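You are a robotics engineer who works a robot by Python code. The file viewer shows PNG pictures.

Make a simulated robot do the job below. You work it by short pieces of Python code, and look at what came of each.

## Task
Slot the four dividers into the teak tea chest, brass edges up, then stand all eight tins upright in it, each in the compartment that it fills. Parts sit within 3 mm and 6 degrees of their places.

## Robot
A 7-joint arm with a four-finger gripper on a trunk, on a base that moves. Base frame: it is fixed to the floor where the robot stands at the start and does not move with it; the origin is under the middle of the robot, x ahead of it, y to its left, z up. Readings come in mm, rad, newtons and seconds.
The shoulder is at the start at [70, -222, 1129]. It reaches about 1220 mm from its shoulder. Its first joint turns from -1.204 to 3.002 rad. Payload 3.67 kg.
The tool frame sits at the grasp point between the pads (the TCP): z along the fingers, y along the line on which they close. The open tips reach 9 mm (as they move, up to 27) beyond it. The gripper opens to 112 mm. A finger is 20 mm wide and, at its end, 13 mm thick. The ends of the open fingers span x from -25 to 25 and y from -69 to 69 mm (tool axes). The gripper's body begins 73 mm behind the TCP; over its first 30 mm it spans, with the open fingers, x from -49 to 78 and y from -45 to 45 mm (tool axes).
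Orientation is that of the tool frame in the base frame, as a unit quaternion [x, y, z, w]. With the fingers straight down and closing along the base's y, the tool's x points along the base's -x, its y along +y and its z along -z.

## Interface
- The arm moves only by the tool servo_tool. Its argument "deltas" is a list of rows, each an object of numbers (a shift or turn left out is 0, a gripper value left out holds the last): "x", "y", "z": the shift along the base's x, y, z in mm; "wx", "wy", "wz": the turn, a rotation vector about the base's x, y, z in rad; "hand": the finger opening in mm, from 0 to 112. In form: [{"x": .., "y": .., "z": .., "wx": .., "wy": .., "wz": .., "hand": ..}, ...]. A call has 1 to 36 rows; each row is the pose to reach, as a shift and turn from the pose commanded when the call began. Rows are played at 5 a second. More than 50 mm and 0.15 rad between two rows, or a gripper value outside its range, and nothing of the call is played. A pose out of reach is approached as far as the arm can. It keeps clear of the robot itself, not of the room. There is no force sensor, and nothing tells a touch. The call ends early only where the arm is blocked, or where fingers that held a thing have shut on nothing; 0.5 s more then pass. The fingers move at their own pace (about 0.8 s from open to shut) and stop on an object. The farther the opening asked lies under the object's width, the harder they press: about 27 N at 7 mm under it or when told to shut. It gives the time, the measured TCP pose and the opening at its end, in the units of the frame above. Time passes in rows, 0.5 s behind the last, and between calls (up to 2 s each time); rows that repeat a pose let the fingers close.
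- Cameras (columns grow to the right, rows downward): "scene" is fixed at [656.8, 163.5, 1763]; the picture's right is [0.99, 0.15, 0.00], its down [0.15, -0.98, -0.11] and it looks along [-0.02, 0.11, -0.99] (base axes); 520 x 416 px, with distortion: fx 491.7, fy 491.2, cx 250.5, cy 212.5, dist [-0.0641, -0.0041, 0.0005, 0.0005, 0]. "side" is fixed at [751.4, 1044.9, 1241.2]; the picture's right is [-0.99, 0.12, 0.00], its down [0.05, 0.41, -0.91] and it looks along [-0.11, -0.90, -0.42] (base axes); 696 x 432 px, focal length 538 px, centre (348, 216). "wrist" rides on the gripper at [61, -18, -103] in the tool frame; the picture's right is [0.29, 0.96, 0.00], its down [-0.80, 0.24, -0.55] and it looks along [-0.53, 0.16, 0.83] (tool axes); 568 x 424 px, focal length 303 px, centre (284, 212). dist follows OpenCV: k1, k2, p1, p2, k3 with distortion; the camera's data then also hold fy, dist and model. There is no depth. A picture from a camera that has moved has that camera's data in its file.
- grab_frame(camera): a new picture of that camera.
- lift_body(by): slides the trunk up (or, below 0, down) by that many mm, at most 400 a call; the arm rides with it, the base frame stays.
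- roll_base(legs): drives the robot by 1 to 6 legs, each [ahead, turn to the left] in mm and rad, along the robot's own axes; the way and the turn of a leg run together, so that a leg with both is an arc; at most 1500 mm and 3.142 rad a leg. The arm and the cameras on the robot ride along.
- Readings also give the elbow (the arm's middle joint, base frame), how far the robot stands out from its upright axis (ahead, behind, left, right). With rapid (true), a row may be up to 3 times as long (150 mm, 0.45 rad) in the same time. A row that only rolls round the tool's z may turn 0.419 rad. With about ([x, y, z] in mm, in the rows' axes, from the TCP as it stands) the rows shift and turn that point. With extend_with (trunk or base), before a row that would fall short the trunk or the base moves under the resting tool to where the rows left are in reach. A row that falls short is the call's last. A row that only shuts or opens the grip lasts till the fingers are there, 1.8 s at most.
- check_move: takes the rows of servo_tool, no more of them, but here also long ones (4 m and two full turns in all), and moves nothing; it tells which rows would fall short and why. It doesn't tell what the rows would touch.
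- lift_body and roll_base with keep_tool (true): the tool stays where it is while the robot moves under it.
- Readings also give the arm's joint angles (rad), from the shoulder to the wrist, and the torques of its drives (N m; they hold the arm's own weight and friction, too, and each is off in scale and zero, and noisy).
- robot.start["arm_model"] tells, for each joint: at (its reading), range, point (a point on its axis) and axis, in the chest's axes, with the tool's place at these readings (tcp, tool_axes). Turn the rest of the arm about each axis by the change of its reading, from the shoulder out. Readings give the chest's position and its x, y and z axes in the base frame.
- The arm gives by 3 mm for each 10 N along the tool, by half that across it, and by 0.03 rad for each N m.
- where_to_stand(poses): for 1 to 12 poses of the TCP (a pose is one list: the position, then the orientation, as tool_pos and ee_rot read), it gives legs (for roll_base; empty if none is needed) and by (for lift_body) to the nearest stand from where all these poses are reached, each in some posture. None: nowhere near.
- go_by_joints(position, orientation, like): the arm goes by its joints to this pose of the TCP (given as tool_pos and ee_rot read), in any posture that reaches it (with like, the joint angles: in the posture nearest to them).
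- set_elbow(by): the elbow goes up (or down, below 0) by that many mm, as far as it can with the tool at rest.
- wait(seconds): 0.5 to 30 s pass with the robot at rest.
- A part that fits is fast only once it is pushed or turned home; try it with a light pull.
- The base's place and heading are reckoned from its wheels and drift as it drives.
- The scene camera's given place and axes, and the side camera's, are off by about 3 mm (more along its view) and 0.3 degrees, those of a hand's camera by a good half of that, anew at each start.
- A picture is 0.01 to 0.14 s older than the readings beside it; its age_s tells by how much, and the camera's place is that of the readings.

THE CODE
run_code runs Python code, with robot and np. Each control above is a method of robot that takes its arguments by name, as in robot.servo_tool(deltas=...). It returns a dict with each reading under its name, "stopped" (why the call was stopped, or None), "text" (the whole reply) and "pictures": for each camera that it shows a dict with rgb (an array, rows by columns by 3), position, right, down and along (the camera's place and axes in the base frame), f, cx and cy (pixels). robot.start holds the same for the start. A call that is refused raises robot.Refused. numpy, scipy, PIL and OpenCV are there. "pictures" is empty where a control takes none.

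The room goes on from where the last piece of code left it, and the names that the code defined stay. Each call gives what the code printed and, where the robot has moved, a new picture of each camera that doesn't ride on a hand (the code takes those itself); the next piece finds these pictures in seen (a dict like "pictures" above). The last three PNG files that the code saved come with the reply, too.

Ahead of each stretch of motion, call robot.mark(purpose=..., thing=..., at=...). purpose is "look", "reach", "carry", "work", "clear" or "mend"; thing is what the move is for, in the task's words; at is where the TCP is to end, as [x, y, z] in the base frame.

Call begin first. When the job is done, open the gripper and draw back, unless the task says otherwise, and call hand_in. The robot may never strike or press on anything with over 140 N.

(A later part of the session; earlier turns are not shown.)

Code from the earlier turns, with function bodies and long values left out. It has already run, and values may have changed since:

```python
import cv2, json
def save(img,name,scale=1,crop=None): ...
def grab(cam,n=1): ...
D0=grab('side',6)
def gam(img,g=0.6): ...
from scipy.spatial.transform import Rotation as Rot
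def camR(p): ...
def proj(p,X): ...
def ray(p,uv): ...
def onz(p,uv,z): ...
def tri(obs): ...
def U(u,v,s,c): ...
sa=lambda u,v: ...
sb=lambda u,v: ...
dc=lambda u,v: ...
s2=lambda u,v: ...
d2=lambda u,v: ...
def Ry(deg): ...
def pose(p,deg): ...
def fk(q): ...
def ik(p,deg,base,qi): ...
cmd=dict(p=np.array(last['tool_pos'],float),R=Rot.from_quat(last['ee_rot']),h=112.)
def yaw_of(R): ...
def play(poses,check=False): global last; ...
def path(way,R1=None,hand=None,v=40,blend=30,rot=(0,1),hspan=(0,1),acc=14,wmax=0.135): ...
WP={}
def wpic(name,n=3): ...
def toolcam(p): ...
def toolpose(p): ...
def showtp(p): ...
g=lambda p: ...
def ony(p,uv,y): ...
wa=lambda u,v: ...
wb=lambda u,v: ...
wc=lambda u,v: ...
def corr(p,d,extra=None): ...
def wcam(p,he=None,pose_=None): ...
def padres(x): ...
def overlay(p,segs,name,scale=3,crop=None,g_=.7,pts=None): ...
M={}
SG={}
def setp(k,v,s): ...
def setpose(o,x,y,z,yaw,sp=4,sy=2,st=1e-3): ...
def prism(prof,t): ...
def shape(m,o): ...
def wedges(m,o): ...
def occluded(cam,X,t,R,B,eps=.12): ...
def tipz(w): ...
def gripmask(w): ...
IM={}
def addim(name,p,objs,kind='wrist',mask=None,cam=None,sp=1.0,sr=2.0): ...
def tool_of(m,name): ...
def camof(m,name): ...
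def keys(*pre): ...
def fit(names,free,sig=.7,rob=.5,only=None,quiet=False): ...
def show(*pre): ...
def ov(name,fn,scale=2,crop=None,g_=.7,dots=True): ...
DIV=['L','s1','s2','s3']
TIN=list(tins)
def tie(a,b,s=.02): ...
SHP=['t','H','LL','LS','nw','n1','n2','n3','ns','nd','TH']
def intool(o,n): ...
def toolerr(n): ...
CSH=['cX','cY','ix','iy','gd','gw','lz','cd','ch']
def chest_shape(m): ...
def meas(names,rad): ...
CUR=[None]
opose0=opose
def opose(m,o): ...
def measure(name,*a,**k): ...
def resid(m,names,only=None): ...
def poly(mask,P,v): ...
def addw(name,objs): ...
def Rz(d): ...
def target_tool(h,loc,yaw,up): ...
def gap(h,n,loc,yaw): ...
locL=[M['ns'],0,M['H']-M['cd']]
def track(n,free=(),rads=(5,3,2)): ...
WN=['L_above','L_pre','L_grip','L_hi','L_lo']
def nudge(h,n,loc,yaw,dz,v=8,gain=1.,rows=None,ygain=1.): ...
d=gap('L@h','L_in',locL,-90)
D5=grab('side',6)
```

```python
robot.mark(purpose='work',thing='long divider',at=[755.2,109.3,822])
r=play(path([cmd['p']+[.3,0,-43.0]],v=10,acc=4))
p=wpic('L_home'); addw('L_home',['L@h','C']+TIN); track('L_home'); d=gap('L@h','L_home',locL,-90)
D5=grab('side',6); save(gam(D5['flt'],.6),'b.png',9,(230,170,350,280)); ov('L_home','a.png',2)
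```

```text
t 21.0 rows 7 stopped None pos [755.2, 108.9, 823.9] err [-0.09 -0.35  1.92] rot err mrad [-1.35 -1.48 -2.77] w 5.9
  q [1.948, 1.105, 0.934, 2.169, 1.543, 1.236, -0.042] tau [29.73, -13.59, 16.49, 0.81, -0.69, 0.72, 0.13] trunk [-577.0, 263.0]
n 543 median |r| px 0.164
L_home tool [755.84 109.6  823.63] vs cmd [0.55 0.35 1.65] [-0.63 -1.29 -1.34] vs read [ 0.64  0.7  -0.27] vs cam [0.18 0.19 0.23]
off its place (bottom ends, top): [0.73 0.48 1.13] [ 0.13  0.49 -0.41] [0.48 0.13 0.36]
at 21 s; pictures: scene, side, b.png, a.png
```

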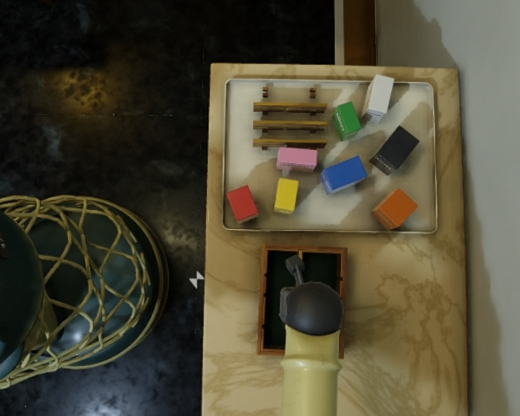

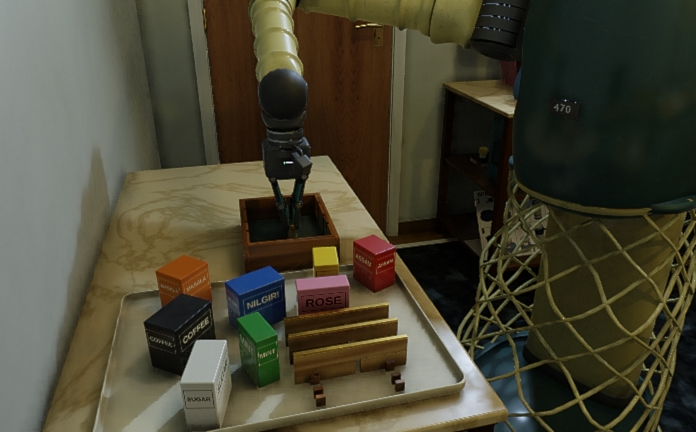

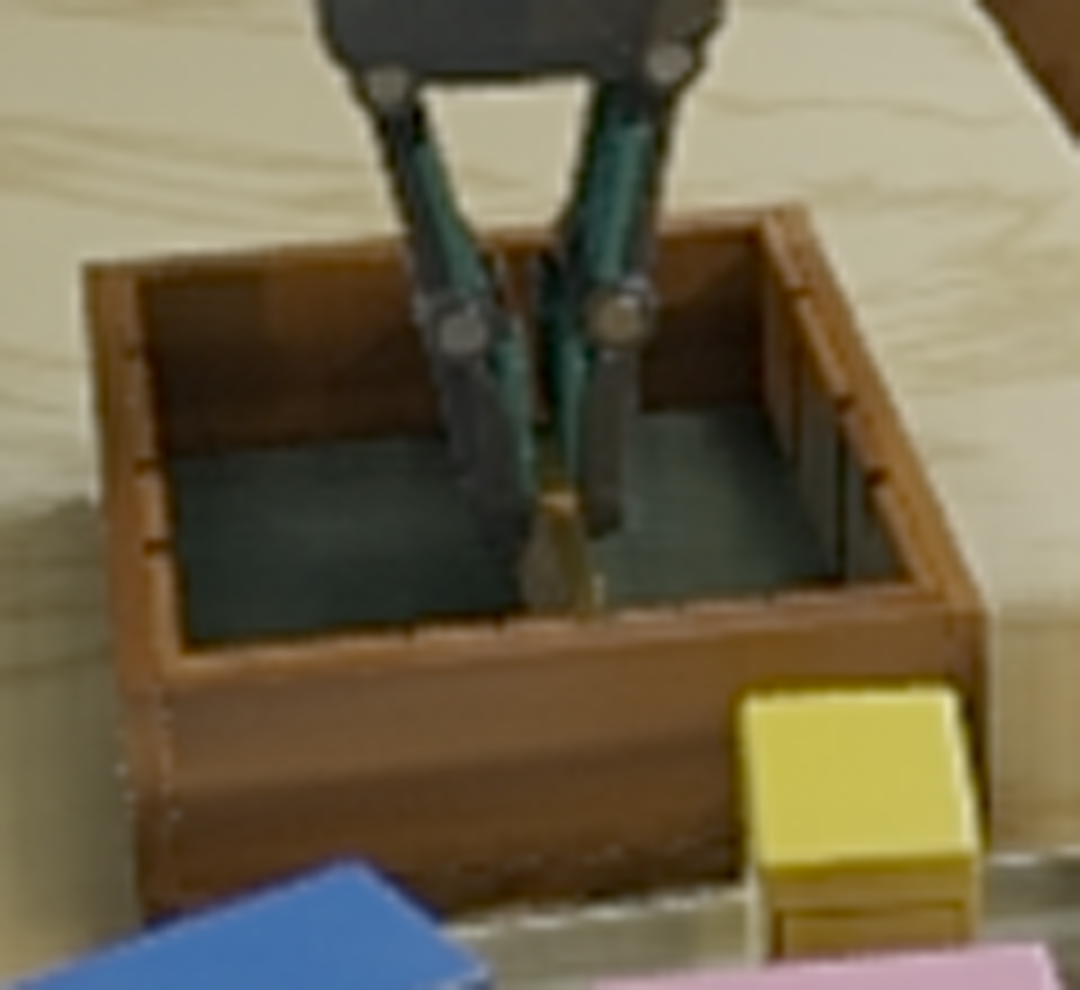

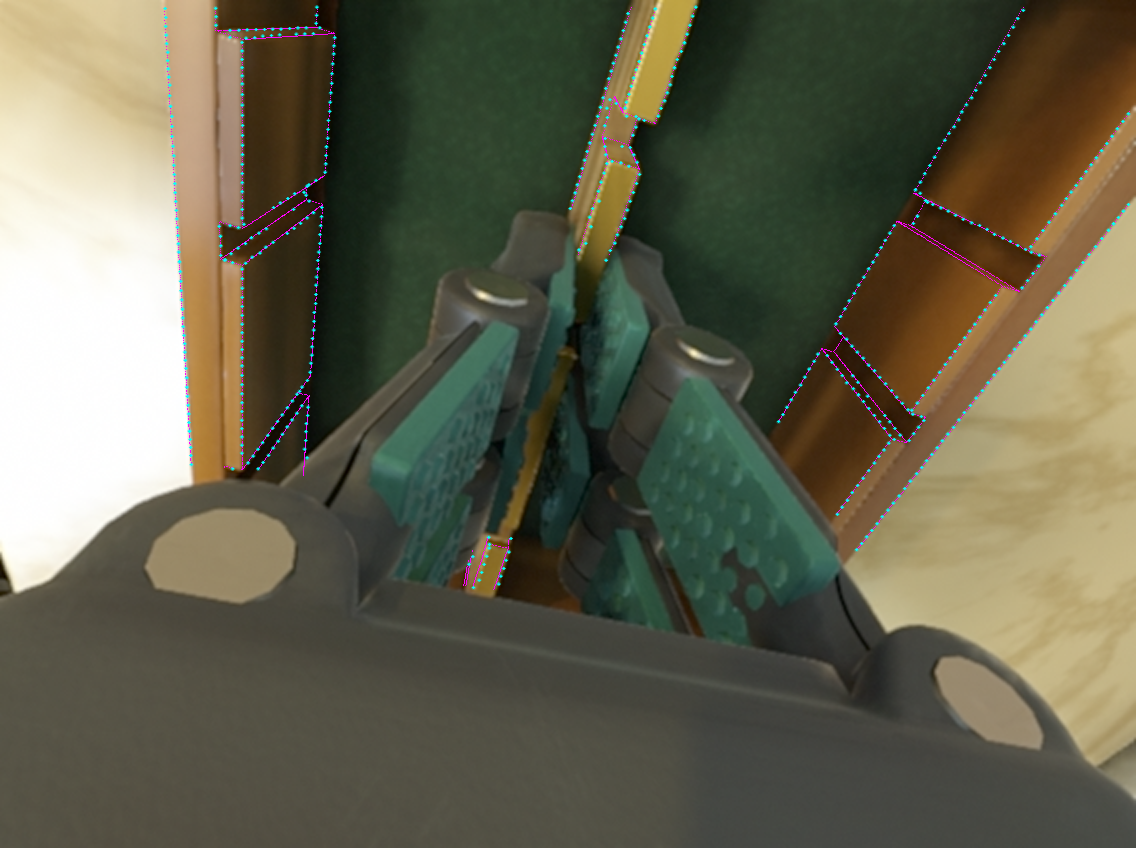

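```python
WN+=['L_lo2','L_in','L_home']; names=['S0','D0']+WN
meas(names,2); fit(names,keys(*SHP,*DIV,*TIN,*CSH,'C','scene','side','he','L@h',*WN),rob=.5)
show(*SHP,*CSH,'C','L@h','he',*DIV,*TIN)
for n in WN: toolerr(n)
def onobj(o,loc): t,R=opose0(M,o); return t+R@np.array(loc,float)
gp=onobj('s1',[24,0,8.6])-[1.7,-.7,.9]
robot.mark(purpose='clear',thing='long divider',at=[755,109,870])
p0=cmd['p'].copy()
r=play([(p0+[0,0,1.2],cmd['R'],24)])
robot.mark(purpose='reach',thing='short divider',at=[float(v) for v in gp])
pp=path([p0+[0,0,85],[gp[0],gp[1],907],gp],Ry(7.5),blend=45,rot=(.1,.82),acc=10)
play(pp,check=True); r=play(pp)
p=wpic('s1_pre'); addw('s1_pre',DIV[1:]+TIN); track('s1_pre'); intool('s1','s1_pre'); ov('s1_pre','a.png',2)
```

```text
n 6003 median |r| px 0.167
t t=5.75(0.03)
H H=45.54(0.13)
LL LL=193.88(0.67)
LS LS=148.51(0.43)
nw nw=7.55(0.07)
n1 n1=-44.71(0.17)
n2 n2=-6.74(0.16)
n3 n3=52.24(0.21)
ns ns=-7.96(0.14)
nd nd=22.94(0.26)
TH TH=71.01(0.24)
cX cX=164.97(0.32)
cY cY=211.52(0.43)
ix ix=141.93(0.28)
iy iy=187.24(0.41)
gd gd=3.99(0.05)
gw gw=7.24(0.06)
lz 
cd cd=45.58(0.15)
ch ch=57.32(0.53)
C x=763.25(0.38) y=110.87(0.55) z=814.69(0.82) a=5.28(0.07)
L@h x=-0.76(0.50) y=0.20(0.23) z=-8.37(0.83) a=0.05(0.08) r=-0.33(0.07) p=0.63(0.22)
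he 0=-1.89(0.44) 1=2.54(0.22) 2=-1.13(0.79) 3=-0.17(0.77) 4=0.04(0.77) 5=0.06(1.19)
L x=683.21(0.53) y=532.26(0.47) z=808.39(0.80) a=7.36(0.09)
s1 x=688.79(0.55) y=494.78(0.44) z=808.38(0.81) a=7.53(0.10)
s2 x=693.37(0.48) y=456.81(0.41) z=808.39(0.80) a=7.46(0.09)
s3 x=698.13(0.45) y=419.03(0.40) z=808.38(0.80) a=7.30(0.10)
red x=622.45(0.42) y=277.98(0.53) z=834.16(0.79) a=-60.13(0.69) L=57.02(0.26) W=42.68(0.33)
white x=863.28(0.68) y=534.03(0.63) z=834.16(0.79) a=83.85(0.28) L=73.03(0.24) W=36.84(0.24)
black x=907.67(0.66) y=430.85(0.56) z=834.16(0.79) a=59.49(0.47) L=72.94(0.24) W=50.40(0.30)
blue x=811.51(0.50) y=364.58(0.45) z=834.16(0.79) a=30.00(0.38) L=73.00(0.22) W=42.69(0.33)
orange x=920.71(0.60) y=312.91(0.54) z=834.16(0.79) a=54.04(0.51) L=57.00(0.26) W=50.41(0.30)
green x=806.11(0.58) y=477.13(0.50) z=834.16(0.79) a=-64.30(0.40) L=57.01(0.26) W=29.64(0.25)
pink x=715.28(0.45) y=384.75(0.42) z=834.16(0.79) a=3.03(0.18) L=73.03(0.22) W=29.69(0.26)
yellow x=704.79(0.51) y=307.42(0.52) z=834.16(0.79) a=87.75(0.93) L=57.04(0.27) W=36.84(0.25)
L_above tool [681.47 532.09 894.38] vs cmd [ 1.47  1.09 -0.62] [ 0.18  0.53 -0.64] vs read [1.27 0.39 1.58] vs cam [0.24 0.68 0.14]
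L_pre tool [684.52 530.42 818.24] vs cmd [ 2.22 -0.78  1.24] [-1.24  0.69  4.76] vs read [-0.28  0.12 -0.26] vs cam [0.16 0.33 0.31]
L_grip tool [683.69 532.32 817.43] vs cmd [ 1.65 -0.86  0.43] [-1.04  0.96 -3.96] vs read [-0.41  0.22  0.43] vs cam [ 0.05 -0.08  0.32]
L_hi tool [750.61 165.1  919.17] vs cmd [ 0.61  0.1  -0.83] [-2.66  0.27  2.47] vs read [-0.89  0.7  -1.23] vs cam [ 0.37 -0.   -0.99]
L_lo tool [754.29 109.88 878.72] vs cmd [-0.33  0.21  0.53] [-3.33 -0.22  5.02] vs read [-0.01 -0.02  0.82] vs cam [-0.14  0.15  0.5 ]
L_lo2 tool [756.37 109.28 870.72] vs cmd [ 0.56  0.3  -0.06] [-2.96 -1.36 -0.35] vs read [-1.13  0.08  0.22] vs cam [-0.45  0.09 -0.31]
L_in tool [755.   109.14 865.19] vs cmd [ 0.01 -0.11  0.21] [-2.75 -1.41 -3.58] vs read [ 0.7  -0.56  0.89] vs cam [ 0.36 -0.2   0.13]
L_home tool [755.8  109.56 823.61] vs cmd [0.51 0.31 1.64] [-0.44 -1.29 -1.82] vs read [ 0.6   0.66 -0.29] vs cam [0.15 0.15 0.22]
t 21.7 rows 1 stopped None pos [755.7, 108.8, 823.5] err [ 0.41 -0.45  0.32] rot err mrad [-1.48  1.35  0.05] w 24.1
  q [1.95, 1.105, 0.934, 2.169, 1.545, 1.234, -0.045] tau [32.14, -12.48, 17.85, 2.01, -0.15, 0.26, 0.1] trunk [-577.0, 263.0]
20 every row is in reach
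t 26.2 rows 20 stopped None pos [712.2, 499.1, 814.0] err [ 1.31  0.47 -2.08] rot err mrad [-2.   -0.13 -0.82] w 24.1
  q [1.721, 0.351, 1.182, 1.581, 1.716, 1.236, -1.492] tau [51.22, -1.7, 19.54, -0.14, -0.04, 0.11, 0.01] trunk [-577.0, 263.0]
n 438 median |r| px 0.301
s1_pre tool [711.83 499.05 814.18] vs cmd [ 0.94  0.42 -1.9 ] [-2.35  0.68 -0.26] vs read [-0.37 -0.05  0.18] vs cam [-0.1   0.44 -0.75]
s1 in tool [23.39 -1.21  5.82] yaw,pitch,roll [ 0.05 -0.06  0.13]
at 26 s; pictures: scene, side, a.png
```

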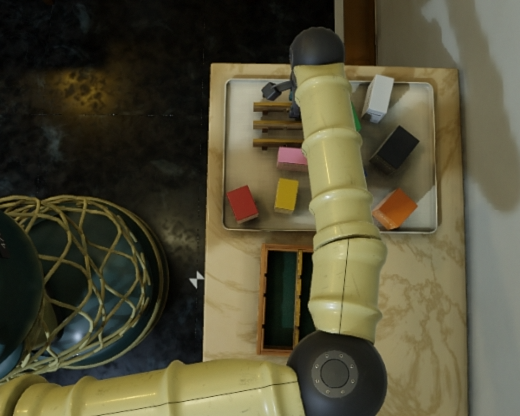

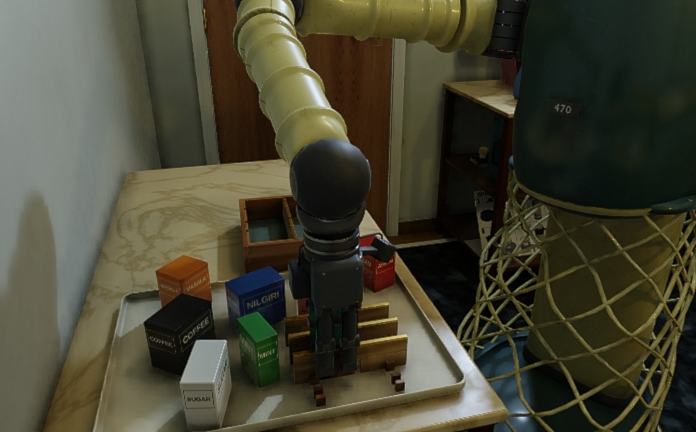

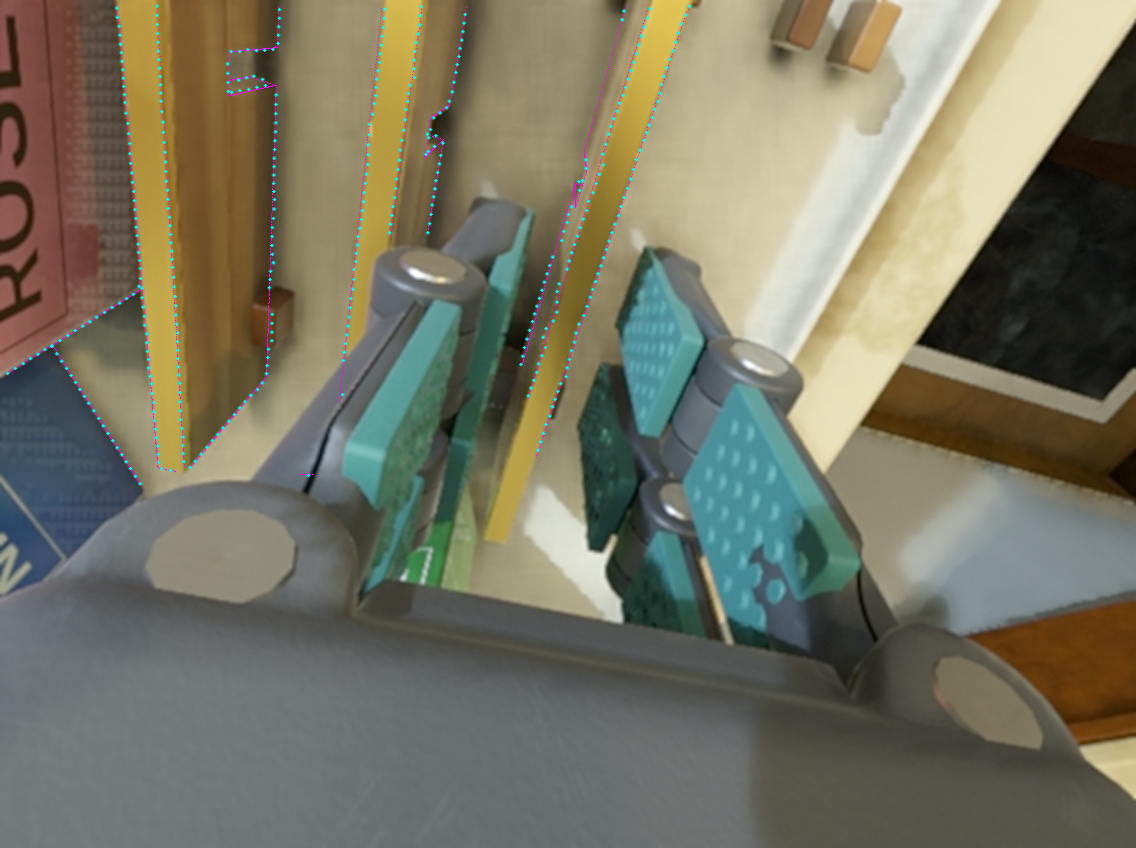

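```python
addw0=addw
def addw(name,objs):
    addw0(name,objs); w=WP[name]['read']['width']
    if 18<w<28: IM[name]['mask']=poly(IM[name]['mask'],[(520,370),(572,380),(560,500),(530,595),(476,590),(476,500)],0)
    if w<8: IM[name]['mask']=poly(IM[name]['mask'],[(478,533),(504,535),(522,480),(536,482),(522,556),(470,556)],0)
addw('s1_pre',DIV[1:]+TIN); track('s1_pre',['s1.x','s1.y']); d,e=intool('s1','s1_pre'); show('s1')
# the long divider now stands in the chest
def putin(o,loc,yaw):
    c=onobj('C',loc); setpose(o+'@c',*c,M['C.a']+yaw,sp=.7,sy=.4 if o in DIV else 1.2); SG[o+'@c.z']=(c[2],.3)
putin('L',locL,-90); INC=['C','L@c']
def grip_div(o,rest):
    d,e=intool(o,o+'_pre'); pg=cmd['p']+cmd['R'].apply([0,d[1]*.8,0])
    r=play([(pg,cmd['R'],14),(pg,cmd['R'],0)] if cmd['h']>17 else [(pg,cmd['R'],0)])
    n=o+'_grip'; p=wpic(n); addw(n,rest+TIN); track(n); d,e=intool(o,n)
    setpose(o+'@h',-d[0],0.1,-d[2],0,sp=.3,sy=.1,st=.2); setp(o+'@h.p',e[1],.1)
    addw(n,[o+'@h']+rest+TIN); track(n,[o+'@h'],(3,2)); show(o+'@h'); return r
def carry_div(o,loc,up=7):
    tp,tR=target_tool(o+'@h',loc,0,M['cd']+up); tp=tp-[.4,.1,0]
    robot.mark(purpose='carry',thing='short divider',at=[float(tp[0]),float(tp[1]),float(tp[2]-M['cd']-up)])
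    p0=cmd['p']; zc=834.2+M['H']-M[o+'@h.z']+24
    pp=path([[p0[0],p0[1],zc+6],[tp[0],tp[1],zc],tp+[0,0,2.5]],Ry(yaw_of(tR)),blend=[35,32],rot=(.2,.8),acc=9)
    pp+=[(tp,pp[-1][1],None)]
    r=play(pp); n=o+'_lo'; wpic(n); addw(n,[o+'@h']+INC+TIN); track(n); return gap(o+'@h',n,loc,0)
r=grip_div('s1',['s2','s3']); ov('s1_grip','a.png',2)
loc1=[0,-M['n3'],M['H']-M['cd']]
if 3<r['width']<8:
    d=carry_div('s1',loc1); ov('s1_lo','b.png',2)
```

```text
n 482 median |r| px 0.284
s1_pre tool [711.87 498.87 813.93] vs cmd [ 0.99  0.24 -2.16] [-1.49 -0.68  0.89] vs read [-0.33 -0.23 -0.07] vs cam [-0.05  0.27 -1.  ]
s1 in tool [23.78 -1.32  5.54] yaw,pitch,roll [-0.02  0.03  0.09]
s1 x=688.48(0.30) y=494.43(0.09) z=808.38(0.81) a=7.53(0.10)
s1 in tool [23.78 -1.32  5.54] yaw,pitch,roll [-0.02  0.03  0.09]
t 26.8 rows 2 stopped None pos [712.4, 498.6, 814.8] err [ 1.38  1.02 -1.28] rot err mrad [-2.13  1.86 -2.82] w 5.8
  q [1.721, 0.351, 1.182, 1.583, 1.717, 1.236, -1.491] tau [50.31, -2.44, 19.52, -0.69, -0.05, 0.14, 0.03] trunk [-577.0, 263.0]
n 354 median |r| px 0.255
s1_grip tool [712.05 498.41 814.89] vs cmd [ 1.03  0.83 -1.2 ] [-2.5   2.27 -2.45] vs read [-0.35 -0.19  0.09] vs cam [ 0.19  0.34 -0.66]
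s1 in tool [23.87 -0.91  6.57] yaw,pitch,roll [ 0.17 -0.15  0.12]
n 439 median |r| px 0.289
s1_grip tool [712.05 498.41 814.89] vs cmd [ 1.03  0.83 -1.19] [-2.5   2.27 -2.45] vs read [-0.35 -0.19  0.09] vs cam [ 0.19  0.34 -0.66]
s1@h x=-23.81(0.28) y=0.46(0.06) z=-6.66(0.28) a=-0.10(0.07) r=0.50(0.17) p=-0.15(0.10)
t 31.1 rows 20 stopped None pos [791.5, 61.8, 875.0] err [0.09 1.22 1.17] rot err mrad [ 0.19 -3.99  2.23] w 5.8
  q [1.957, 1.25, 1.059, 2.152, 1.587, 1.384, -1.765] tau [28.35, -13.93, 18.41, 1.84, -0.11, 0.37, 0.01] trunk [-577.0, 263.0]
n 606 median |r| px 0.31
s1_lo tool [790.79  60.4  875.56] vs cmd [-0.62 -0.17  1.73] [-0.34 -6.61  0.57] vs read [-0.71 -1.4   0.56] vs cam [-0.98 -0.63  0.53]
off its place (bottom ends, top): [-0.56  0.17 53.42] [-0.57  0.25 54.77] [-0.98 -0.14 54.09]
at 31 s; pictures: scene, side, a.png, b.png
```

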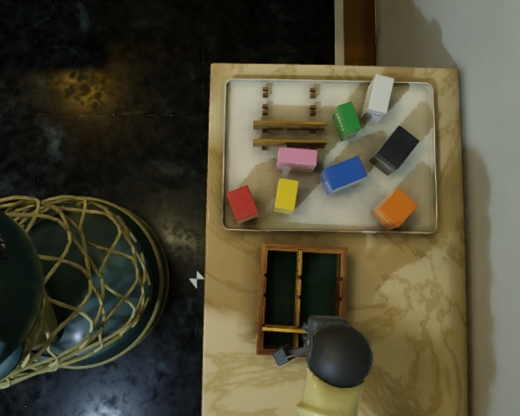

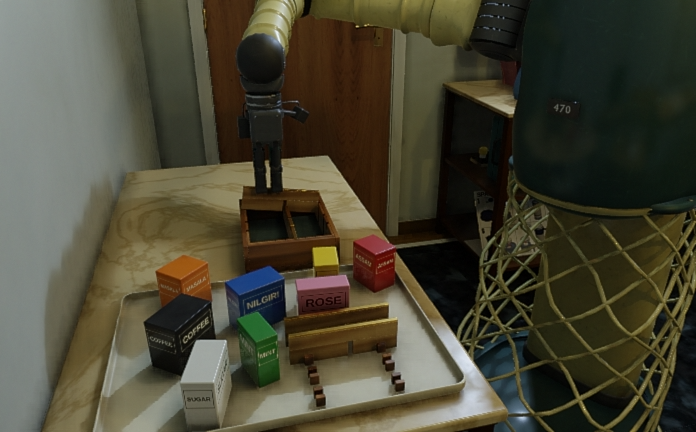

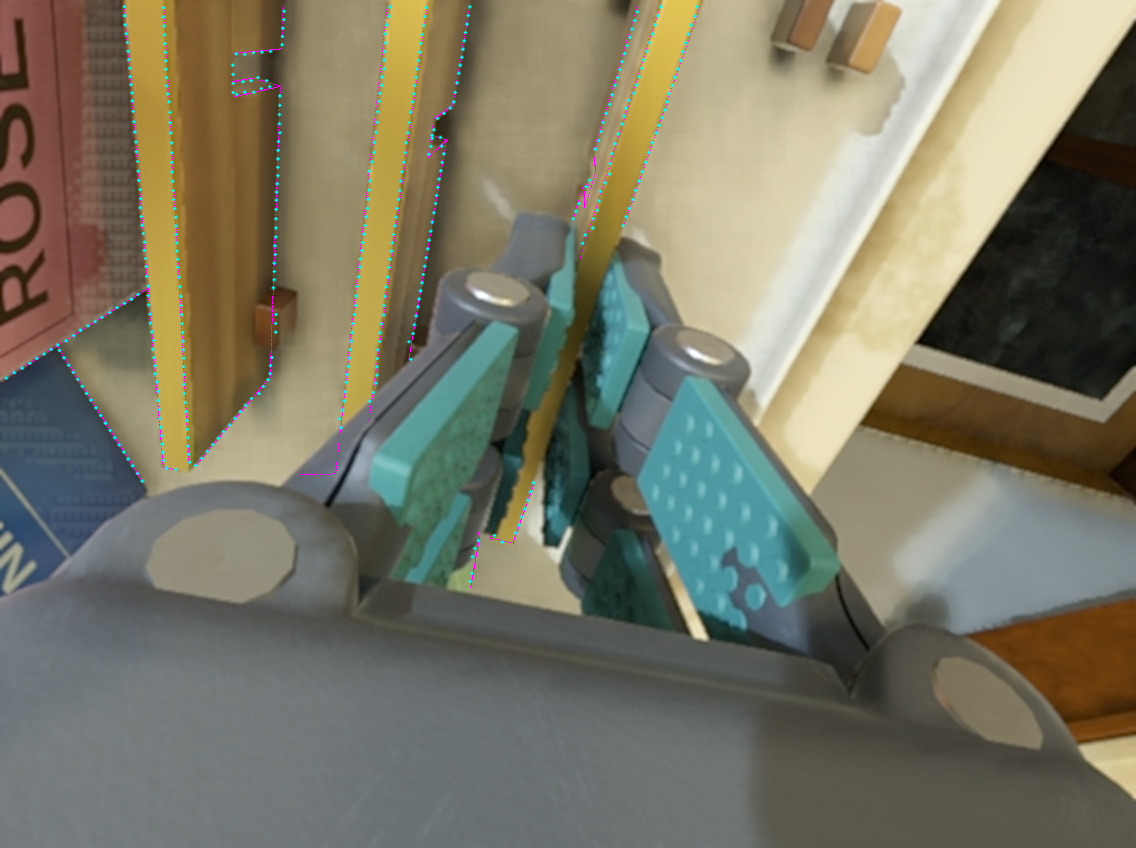

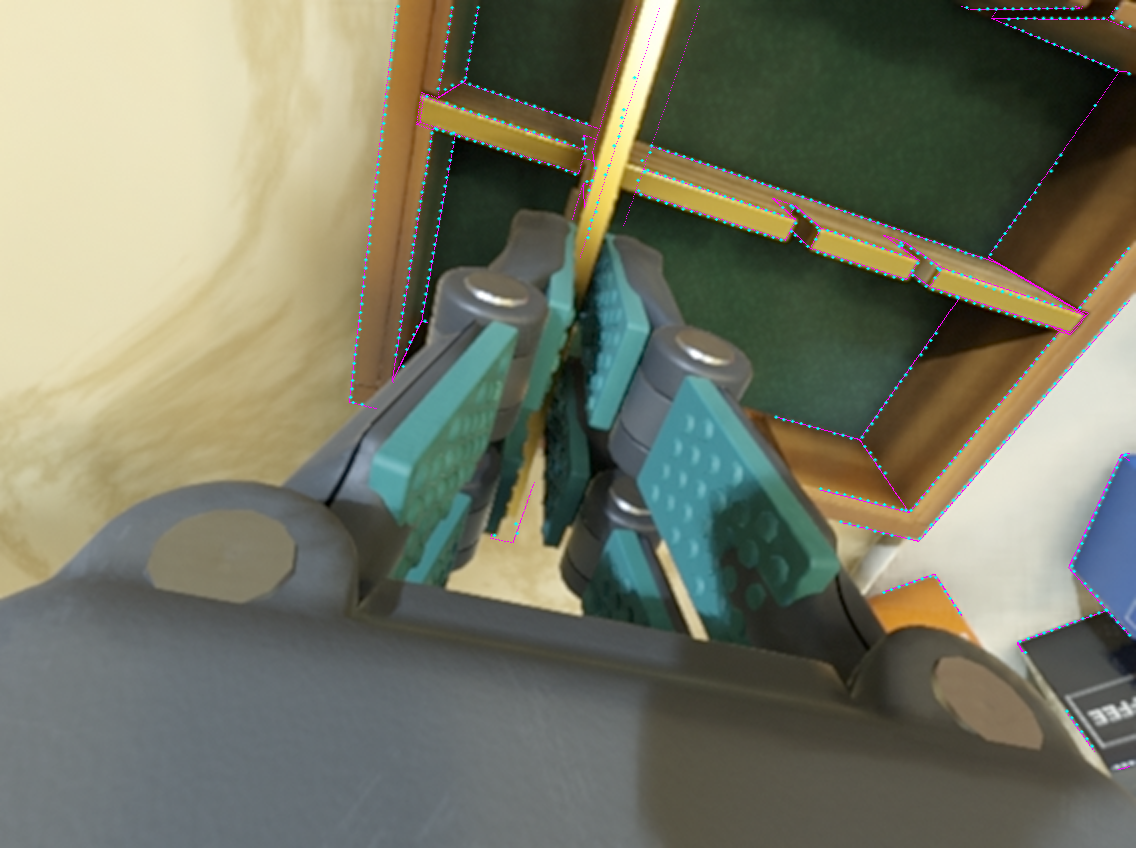

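```python
D6=grab('side',6); S6=grab('scene',6)
save(gam(D6['flt'],.55),'b.png',9,(225,150,355,270)); save(gam(WP['s1_lo']['flt'],.8),'a.png',4,(180,0,420,300)); save(gam(S6['flt'],.6),'c.png',7,(240,230,380,380))
```

```text
at 31 s; pictures: b.png, a.png, c.png
```

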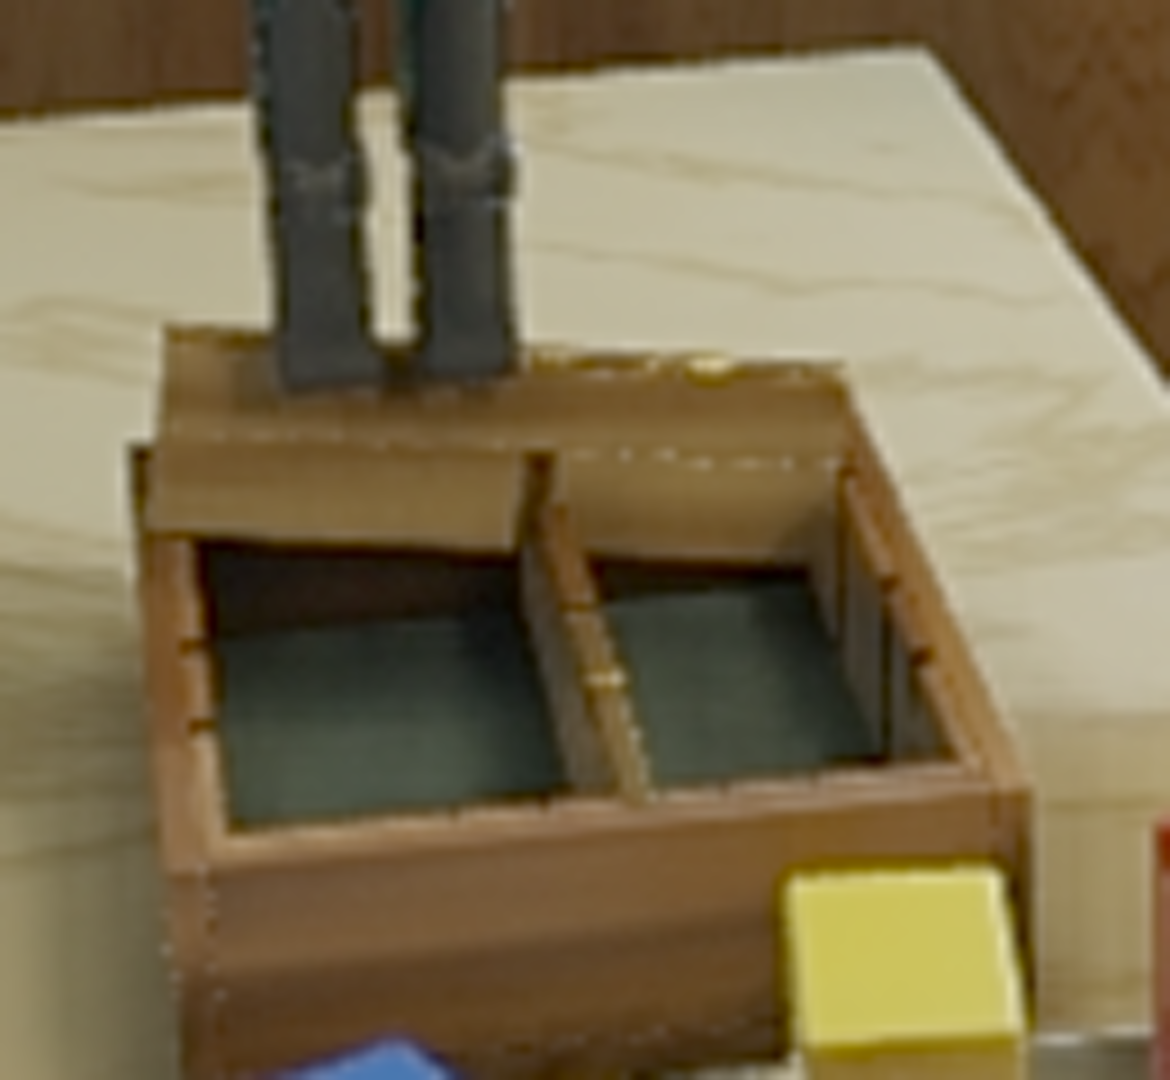

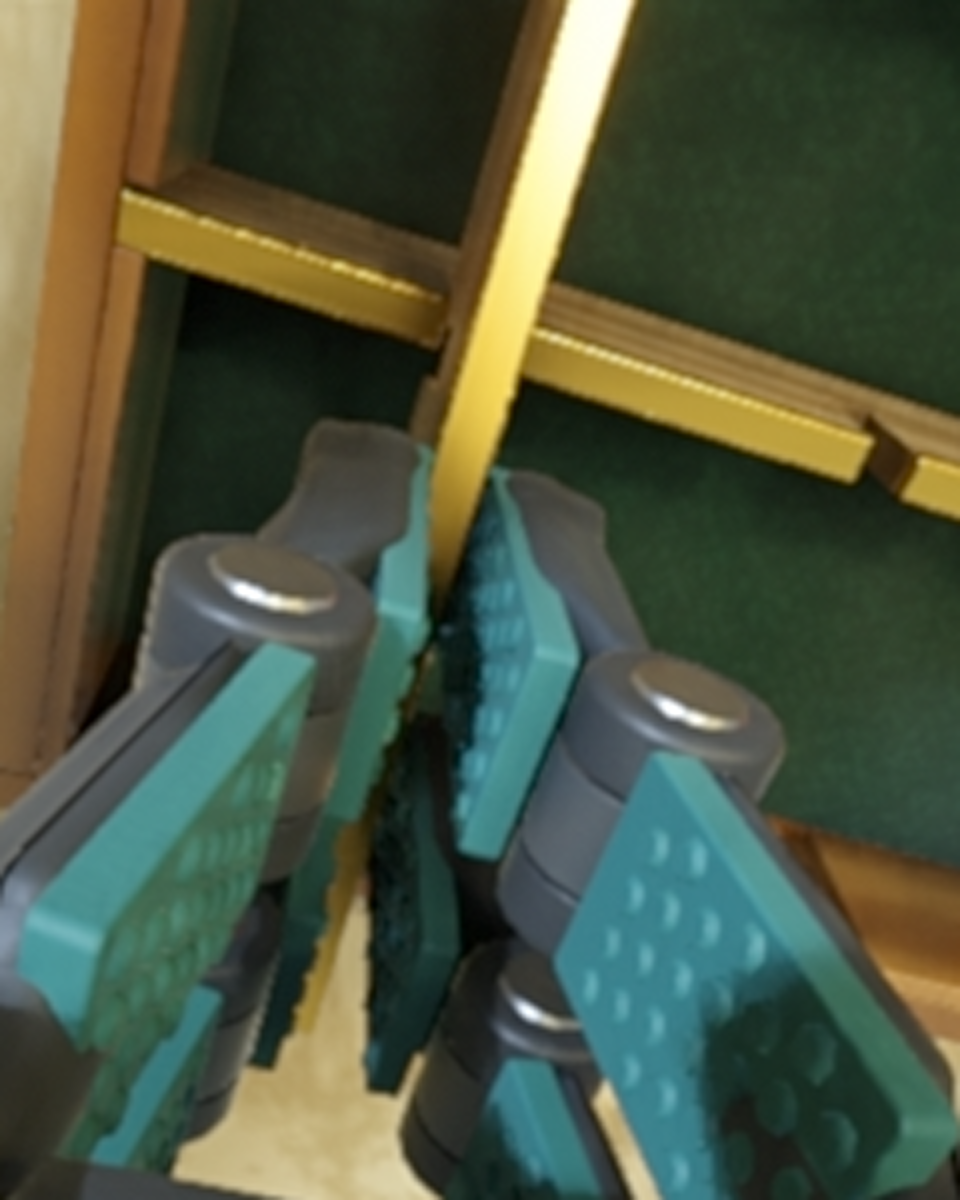

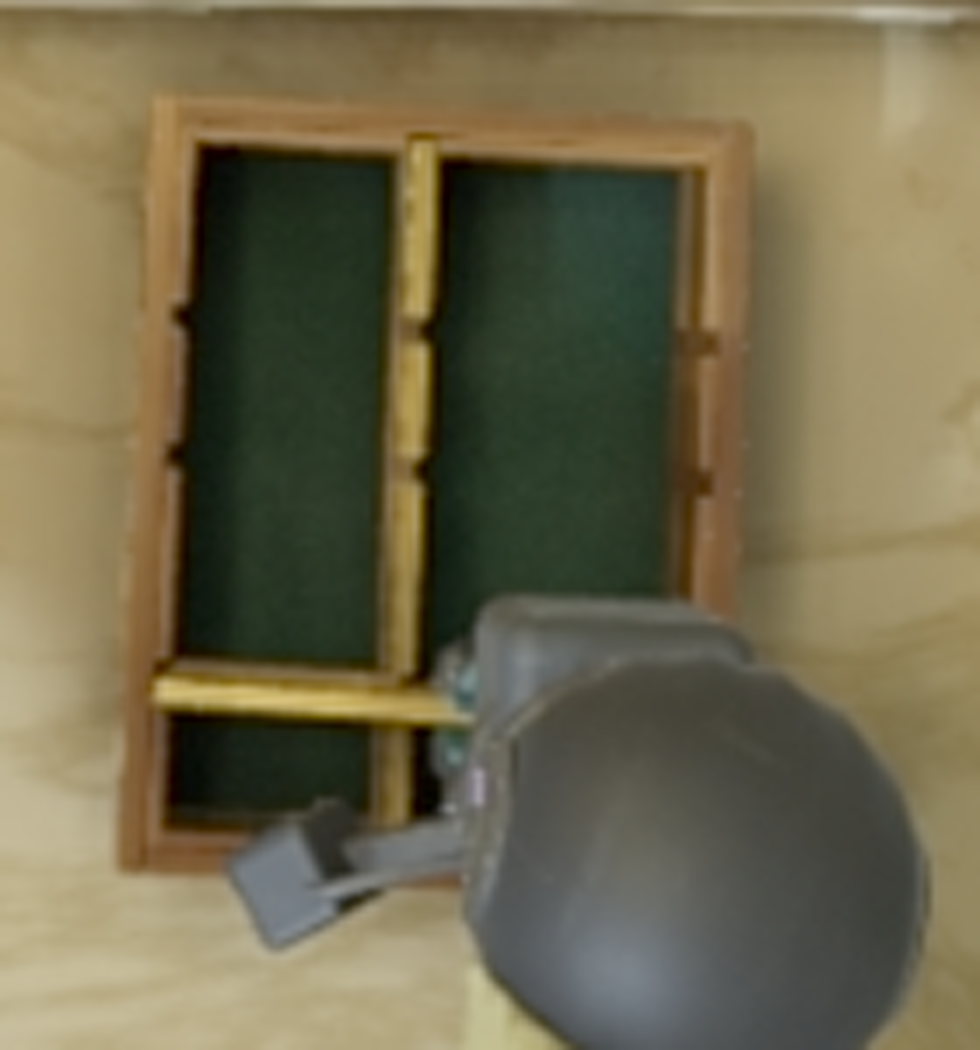

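```python
def boxmask(shape_,rects):
    m=np.zeros(shape_[:2],bool)
    for x0,y0,x1,y1 in rects: m[y0:y1,x0:x1]=True
    return m
cd_=camof(M,'D0'); ct,cR=opose0(M,'C')
def on_chest_y(c,uv,y):
    o=(c['position']-ct)@cR; d=ray(c,uv)@cR; return o+d*(y-o[1])/d[1]
e9=lambda u,v:U(u,v,9,(225,150))
for uv in [(165,332),(842,376),(150,534),(515,551),(528,452),(555,454)]: print(on_chest_y(cd_,e9(*uv),-M['n3']+2.9))
c=onobj('C',[1,-M['n3'],38.5]); setpose('s1@w',*c,M['C.a'],sp=3,sy=1,st=2); setp('s1@w.p',-7,3)
objs=['s1@w']+INC+['s2','s3']+TIN
addw('s1_lo',objs); IM['s1_lo']['mask']=poly(IM['s1_lo']['mask'],[(470,530),(505,530),(525,470),(480,470)],1)
IM['s1_lo']['mask']=poly(IM['s1_lo']['mask'],[(506,520),(522,524),(542,440),(532,438)],0)
addim('D6',D6,objs,'fixed',mask=boxmask(D6['rgb'].shape,[(253,0,285,196)]),cam='side')
addim('S6',S6,objs,'fixed',mask=boxmask(S6['rgb'].shape,[(300,313,380,416),(271,342,310,368)]),cam='scene')
N3=['s1_lo','D6','S6']
for rad in (6,4,3,2):
    meas(N3,rad); fit(N3,keys('s1@w','s1_lo','L@c'),rob=rad/4)
show('s1@w','L@c','s1_lo'); toolerr('s1_lo'); gap('s1@w','s1_lo',loc1,0); gap('L@c','s1_lo',locL,-90); intool('s1@w','s1_lo')
ov('s1_lo','a.png',4,(180,0,420,300)); ov('D6','b.png',9,(225,150,355,270),g_=.55); ov('S6','c.png',4,(200,60,460,380))
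```

```text
[ 72.44 -49.34  47.63]
[-72.17 -49.34  24.86]
[ 79.31 -49.34   1.49]
[  1.34 -49.34 -10.11]
[ -2.67 -49.34  13.13]
[ -8.51 -49.34  12.12]
n 2205 median |r| px 0.248
n 2207 median |r| px 0.246
n 2201 median |r| px 0.24
n 2206 median |r| px 0.227
s1@w x=767.46(0.51) y=58.23(0.12) z=850.65(0.33) a=5.46(0.10) r=-0.49(0.14) p=-8.35(0.46)
L@c x=755.72(0.08) y=109.96(0.20) z=814.94(0.26) a=-84.83(0.05)
s1_lo 0=-0.56(0.13) 1=-0.72(0.09) 2=0.51(0.13) 3=-0.88(0.77) 4=-2.38(0.89) 5=-1.31(0.61)
s1_lo tool [791.21  60.32 875.54] vs cmd [-0.2  -0.26  1.71] [ 0.21 -5.38  1.49] vs read [-0.29 -1.48  0.54] vs cam [-0.56 -0.72  0.51]
off its place (bottom ends, top): [ 6.75 -1.17 25.7 ] [ 5.18 -0.7  47.26] [-0.65 -0.57 36.  ]
off its place (bottom ends, top): [ 0.56 -0.22  0.18] [ 0.19 -0.22  0.18] [ 0.38 -0.22  0.18]
s1@w in tool [23.98  0.18 24.76] yaw,pitch,roll [-0.   -8.04 -0.47]
at 31 s; pictures: a.png, b.png, c.png
```

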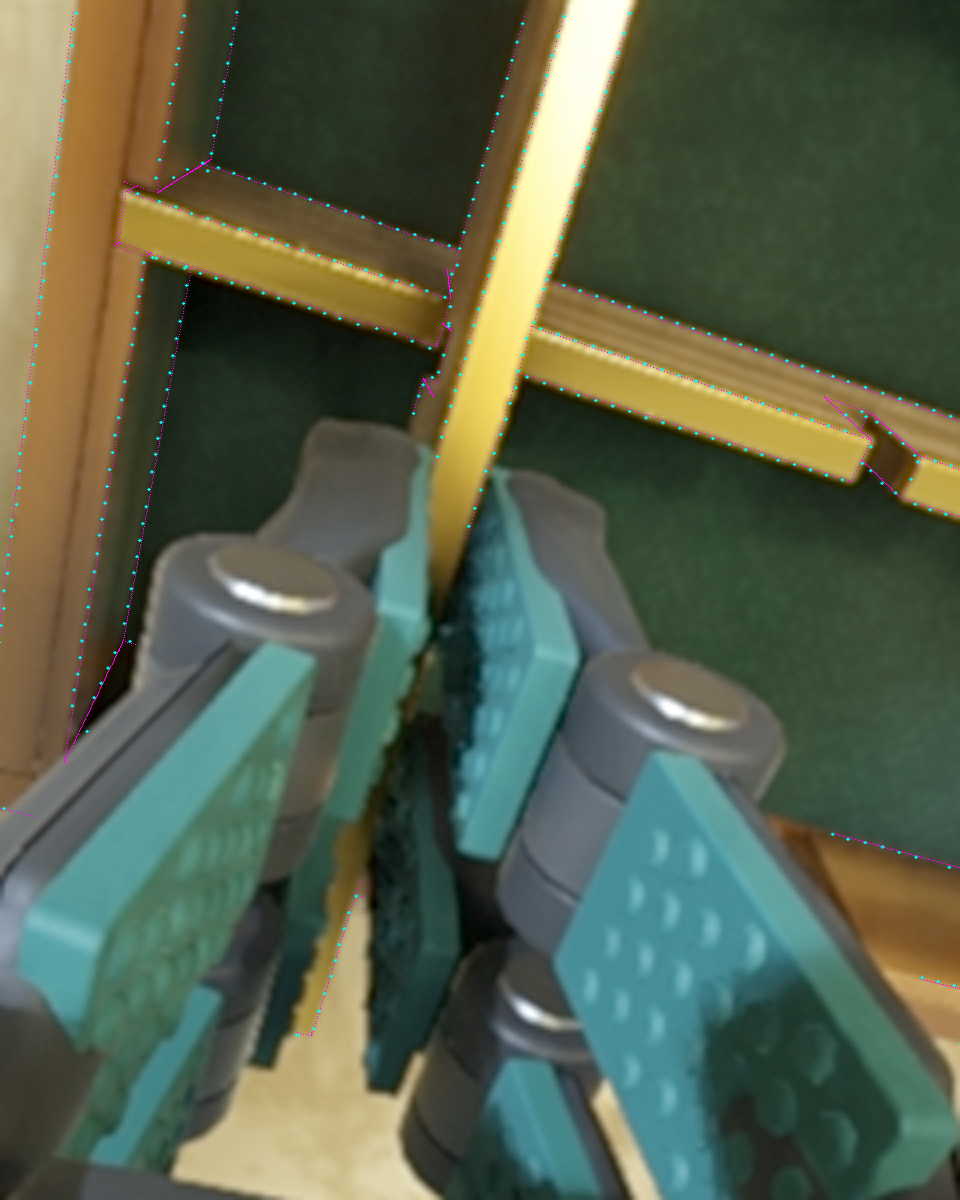

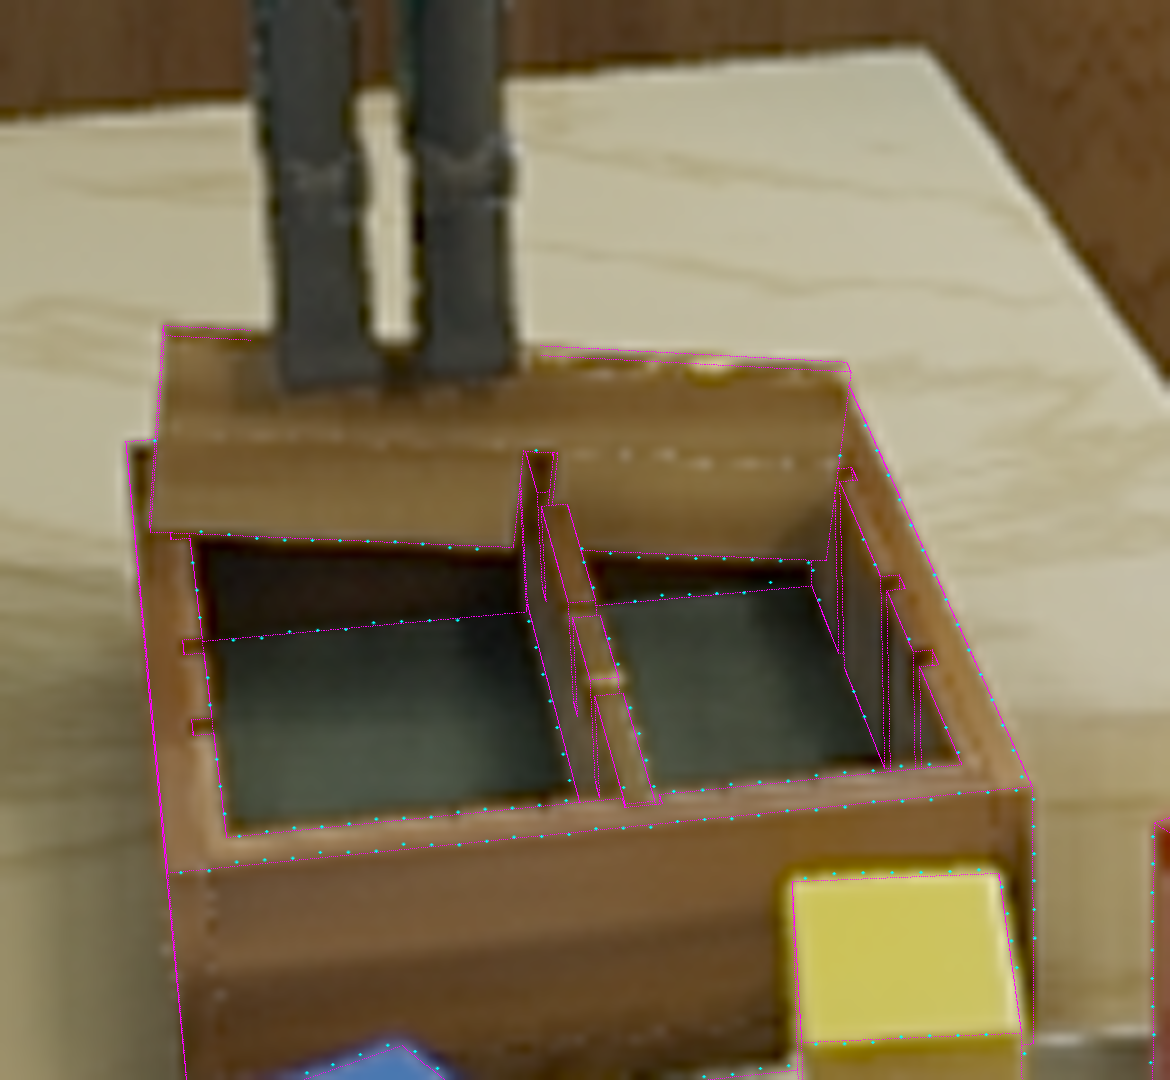

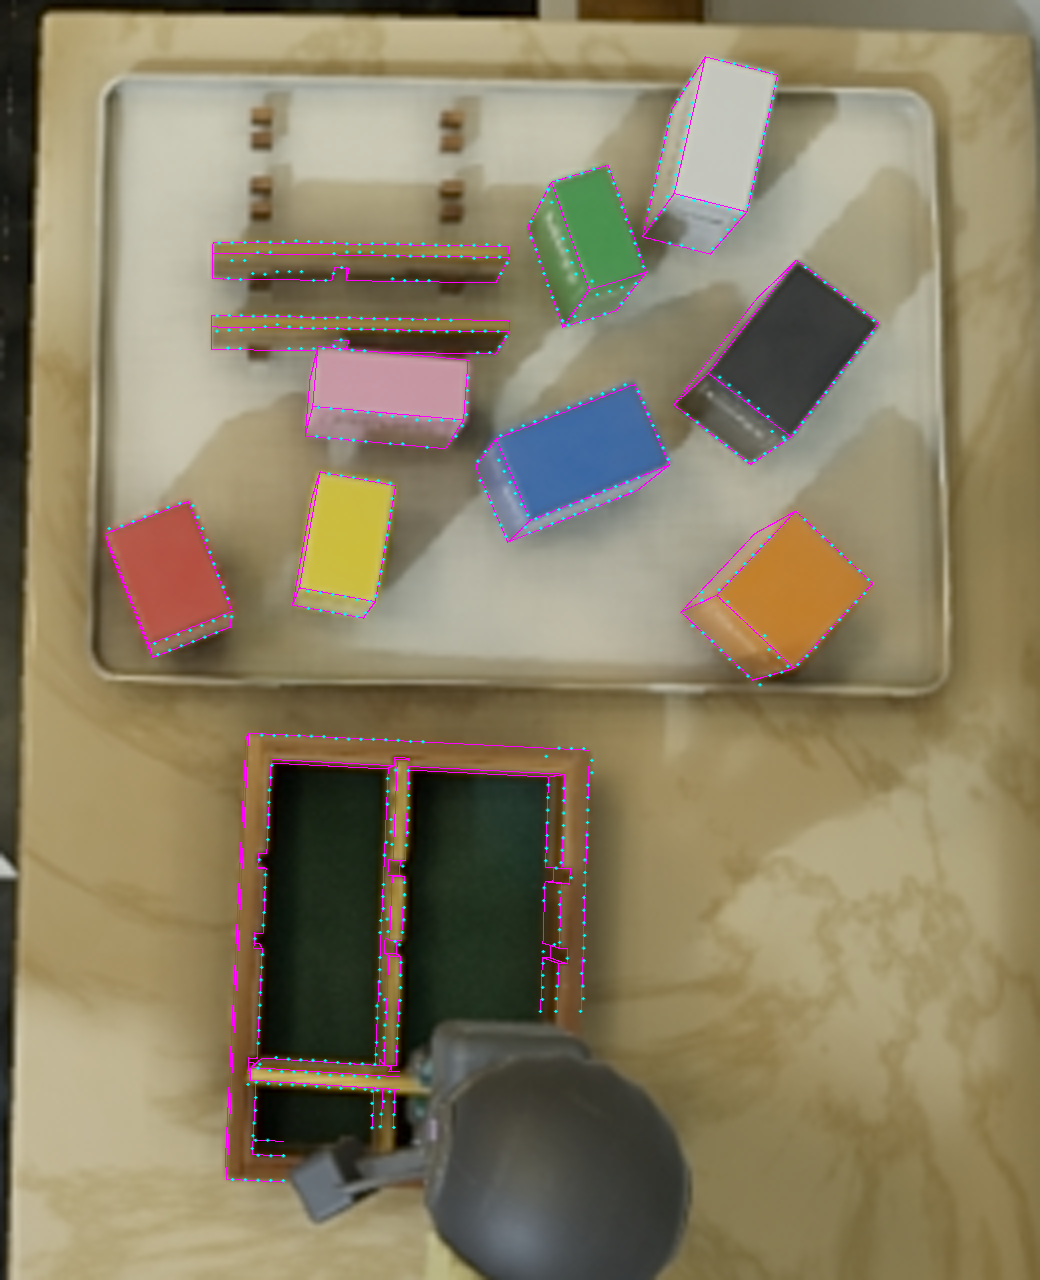

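```python
def objgoal(o,n,tw,Rw):
    """commanded pose that takes object o (as fitted in picture n) to the world pose tw,Rw"""
    CUR[0]=n; t,R=opose(M,o); tt,TR=tool_of(M,n); dR=Rw@R.T
    return cmd['p']+(tw+dR@(tt-t))-tt, Rot.from_matrix(dR)*cmd['R']
def slotpose(y,tilt,corner,at,roll=0,yaw=0):
    ct,cR=opose0(M,'C'); R=cR@Rot.from_euler('ZYX',[yaw,tilt,roll],degrees=True).as_matrix()
    return ct+cR@np.array([at[0],y,at[1]])-R@np.array([corner*M['LS']/2,0,-M['H']]),R
def lin(p1,R1,k):
    w=(R1*cmd['R'].inv()).as_rotvec(); return [(cmd['p']+(p1-cmd['p'])*(i+1)/k,Rot.from_rotvec(w*(i+1)/k)*cmd['R'],None) for i in range(k)]
def setw(o,tw,Rw,sp=2,sy=1,st=1.5):
    e=Rot.from_matrix(Rw).as_euler('ZYX',degrees=True); setpose(o,*tw,e[0],sp=sp,sy=sy); setp(o+'.p',e[1],st); setp(o+'.r',e[2],st)
def side_mask(n):
    c=camof(M,'D0'); t,R=tool_of(M,n); w=IM[n]['p']['read']['width']; m=np.zeros(D0['rgb'].shape[:2],np.uint8)
    for bx in ([(-27,27),(-w/2-20,-w/2),(-80,tipz(w)+1)],[(-27,27),(w/2,w/2+20),(-80,tipz(w)+1)],[(-55,80),(-48,48),(-400,-72)]):
        X=np.array([(x,y,z) for x in bx[0] for y in bx[1] for z in bx[2]])@R.T+t
        cv2.fillConvexPoly(m,cv2.convexHull(np.round(proj(c,X)).astype(np.int32)),1)
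    return cv2.dilate(m,np.ones((3,3),np.uint8))>0
def look_w(n,o,rest,loc,yaw=0):
    wpic(n); objs=[o]+INC+rest; addw(n,objs)
    if WP[n]['read']['width']<8: IM[n]['mask']=poly(IM[n]['mask'],[(470,530),(505,530),(525,470),(480,470)],1)
    track(n,[o]); addim('Dn',grab('side',6),objs,'fixed',mask=side_mask(n),cam='side')
    for rad in (3,2):
        meas([n,'Dn'],rad); fit([n,'Dn'],keys(o,n),rob=rad/4,quiet=True)
    show(o); toolerr(n); intool(o,n); ov(n,'a.png',2); ov('Dn','b.png',9,(225,150,355,270),g_=.55,dots=False); return gap(o,n,loc,yaw)
tw,Rw=slotpose(-M['n3']-.15,-5,1,(78.0,2.4),roll=-.45,yaw=.15); p1,R1=objgoal('s1@w','s1_lo',tw,Rw); print(p1-cmd['p'])
robot.mark(purpose='mend',thing='short divider',at=[794,61,836])
r=play(lin(p1,R1,3)); setw('s1@w',tw,Rw)
d=look_w('s1_m1','s1@w',['s2','s3']+TIN,loc1)
```

```text
[2.06 0.74 3.9 ]
t 32.1 rows 3 stopped None pos [791.7, 60.4, 878.6] err [-1.77 -0.92  0.87] rot err mrad [-1.64 -2.4   4.87] w 5.8
  q [1.955, 1.237, 1.063, 2.117, 1.658, 1.4, -1.799] tau [29.32, -14.01, 19.36, 1.61, 0.06, 0.17, 0.0] trunk [-577.0, 263.0]
n 676 median |r| px 0.289
s1_m1 tool [792.48  61.99 878.9 ] vs cmd [-0.99  0.67  1.17] [-2.42 -3.22  3.08] vs read [0.78 1.59 0.3 ] vs cam [-0.67  0.68  0.24]
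s1@w x=766.80(0.34) y=59.69(0.11) z=855.13(0.30) a=5.46(0.10) r=-0.72(0.13) p=-5.41(0.41)
s1_m1 tool [792.48  61.99 878.89] vs cmd [-0.99  0.67  1.16] [-2.39 -3.2   3.08] vs read [0.78 1.59 0.29] vs cam [-0.67  0.67  0.23]
s1@w in tool [24.43  0.24 25.16] yaw,pitch,roll [-0.07 -8.58 -0.59]
off its place (bottom ends, top): [ 3.45  0.16 33.69] [ 2.79  0.63 47.68] [-1.17  0.95 40.48]
at 32 s; pictures: scene, side, a.png, b.png
```

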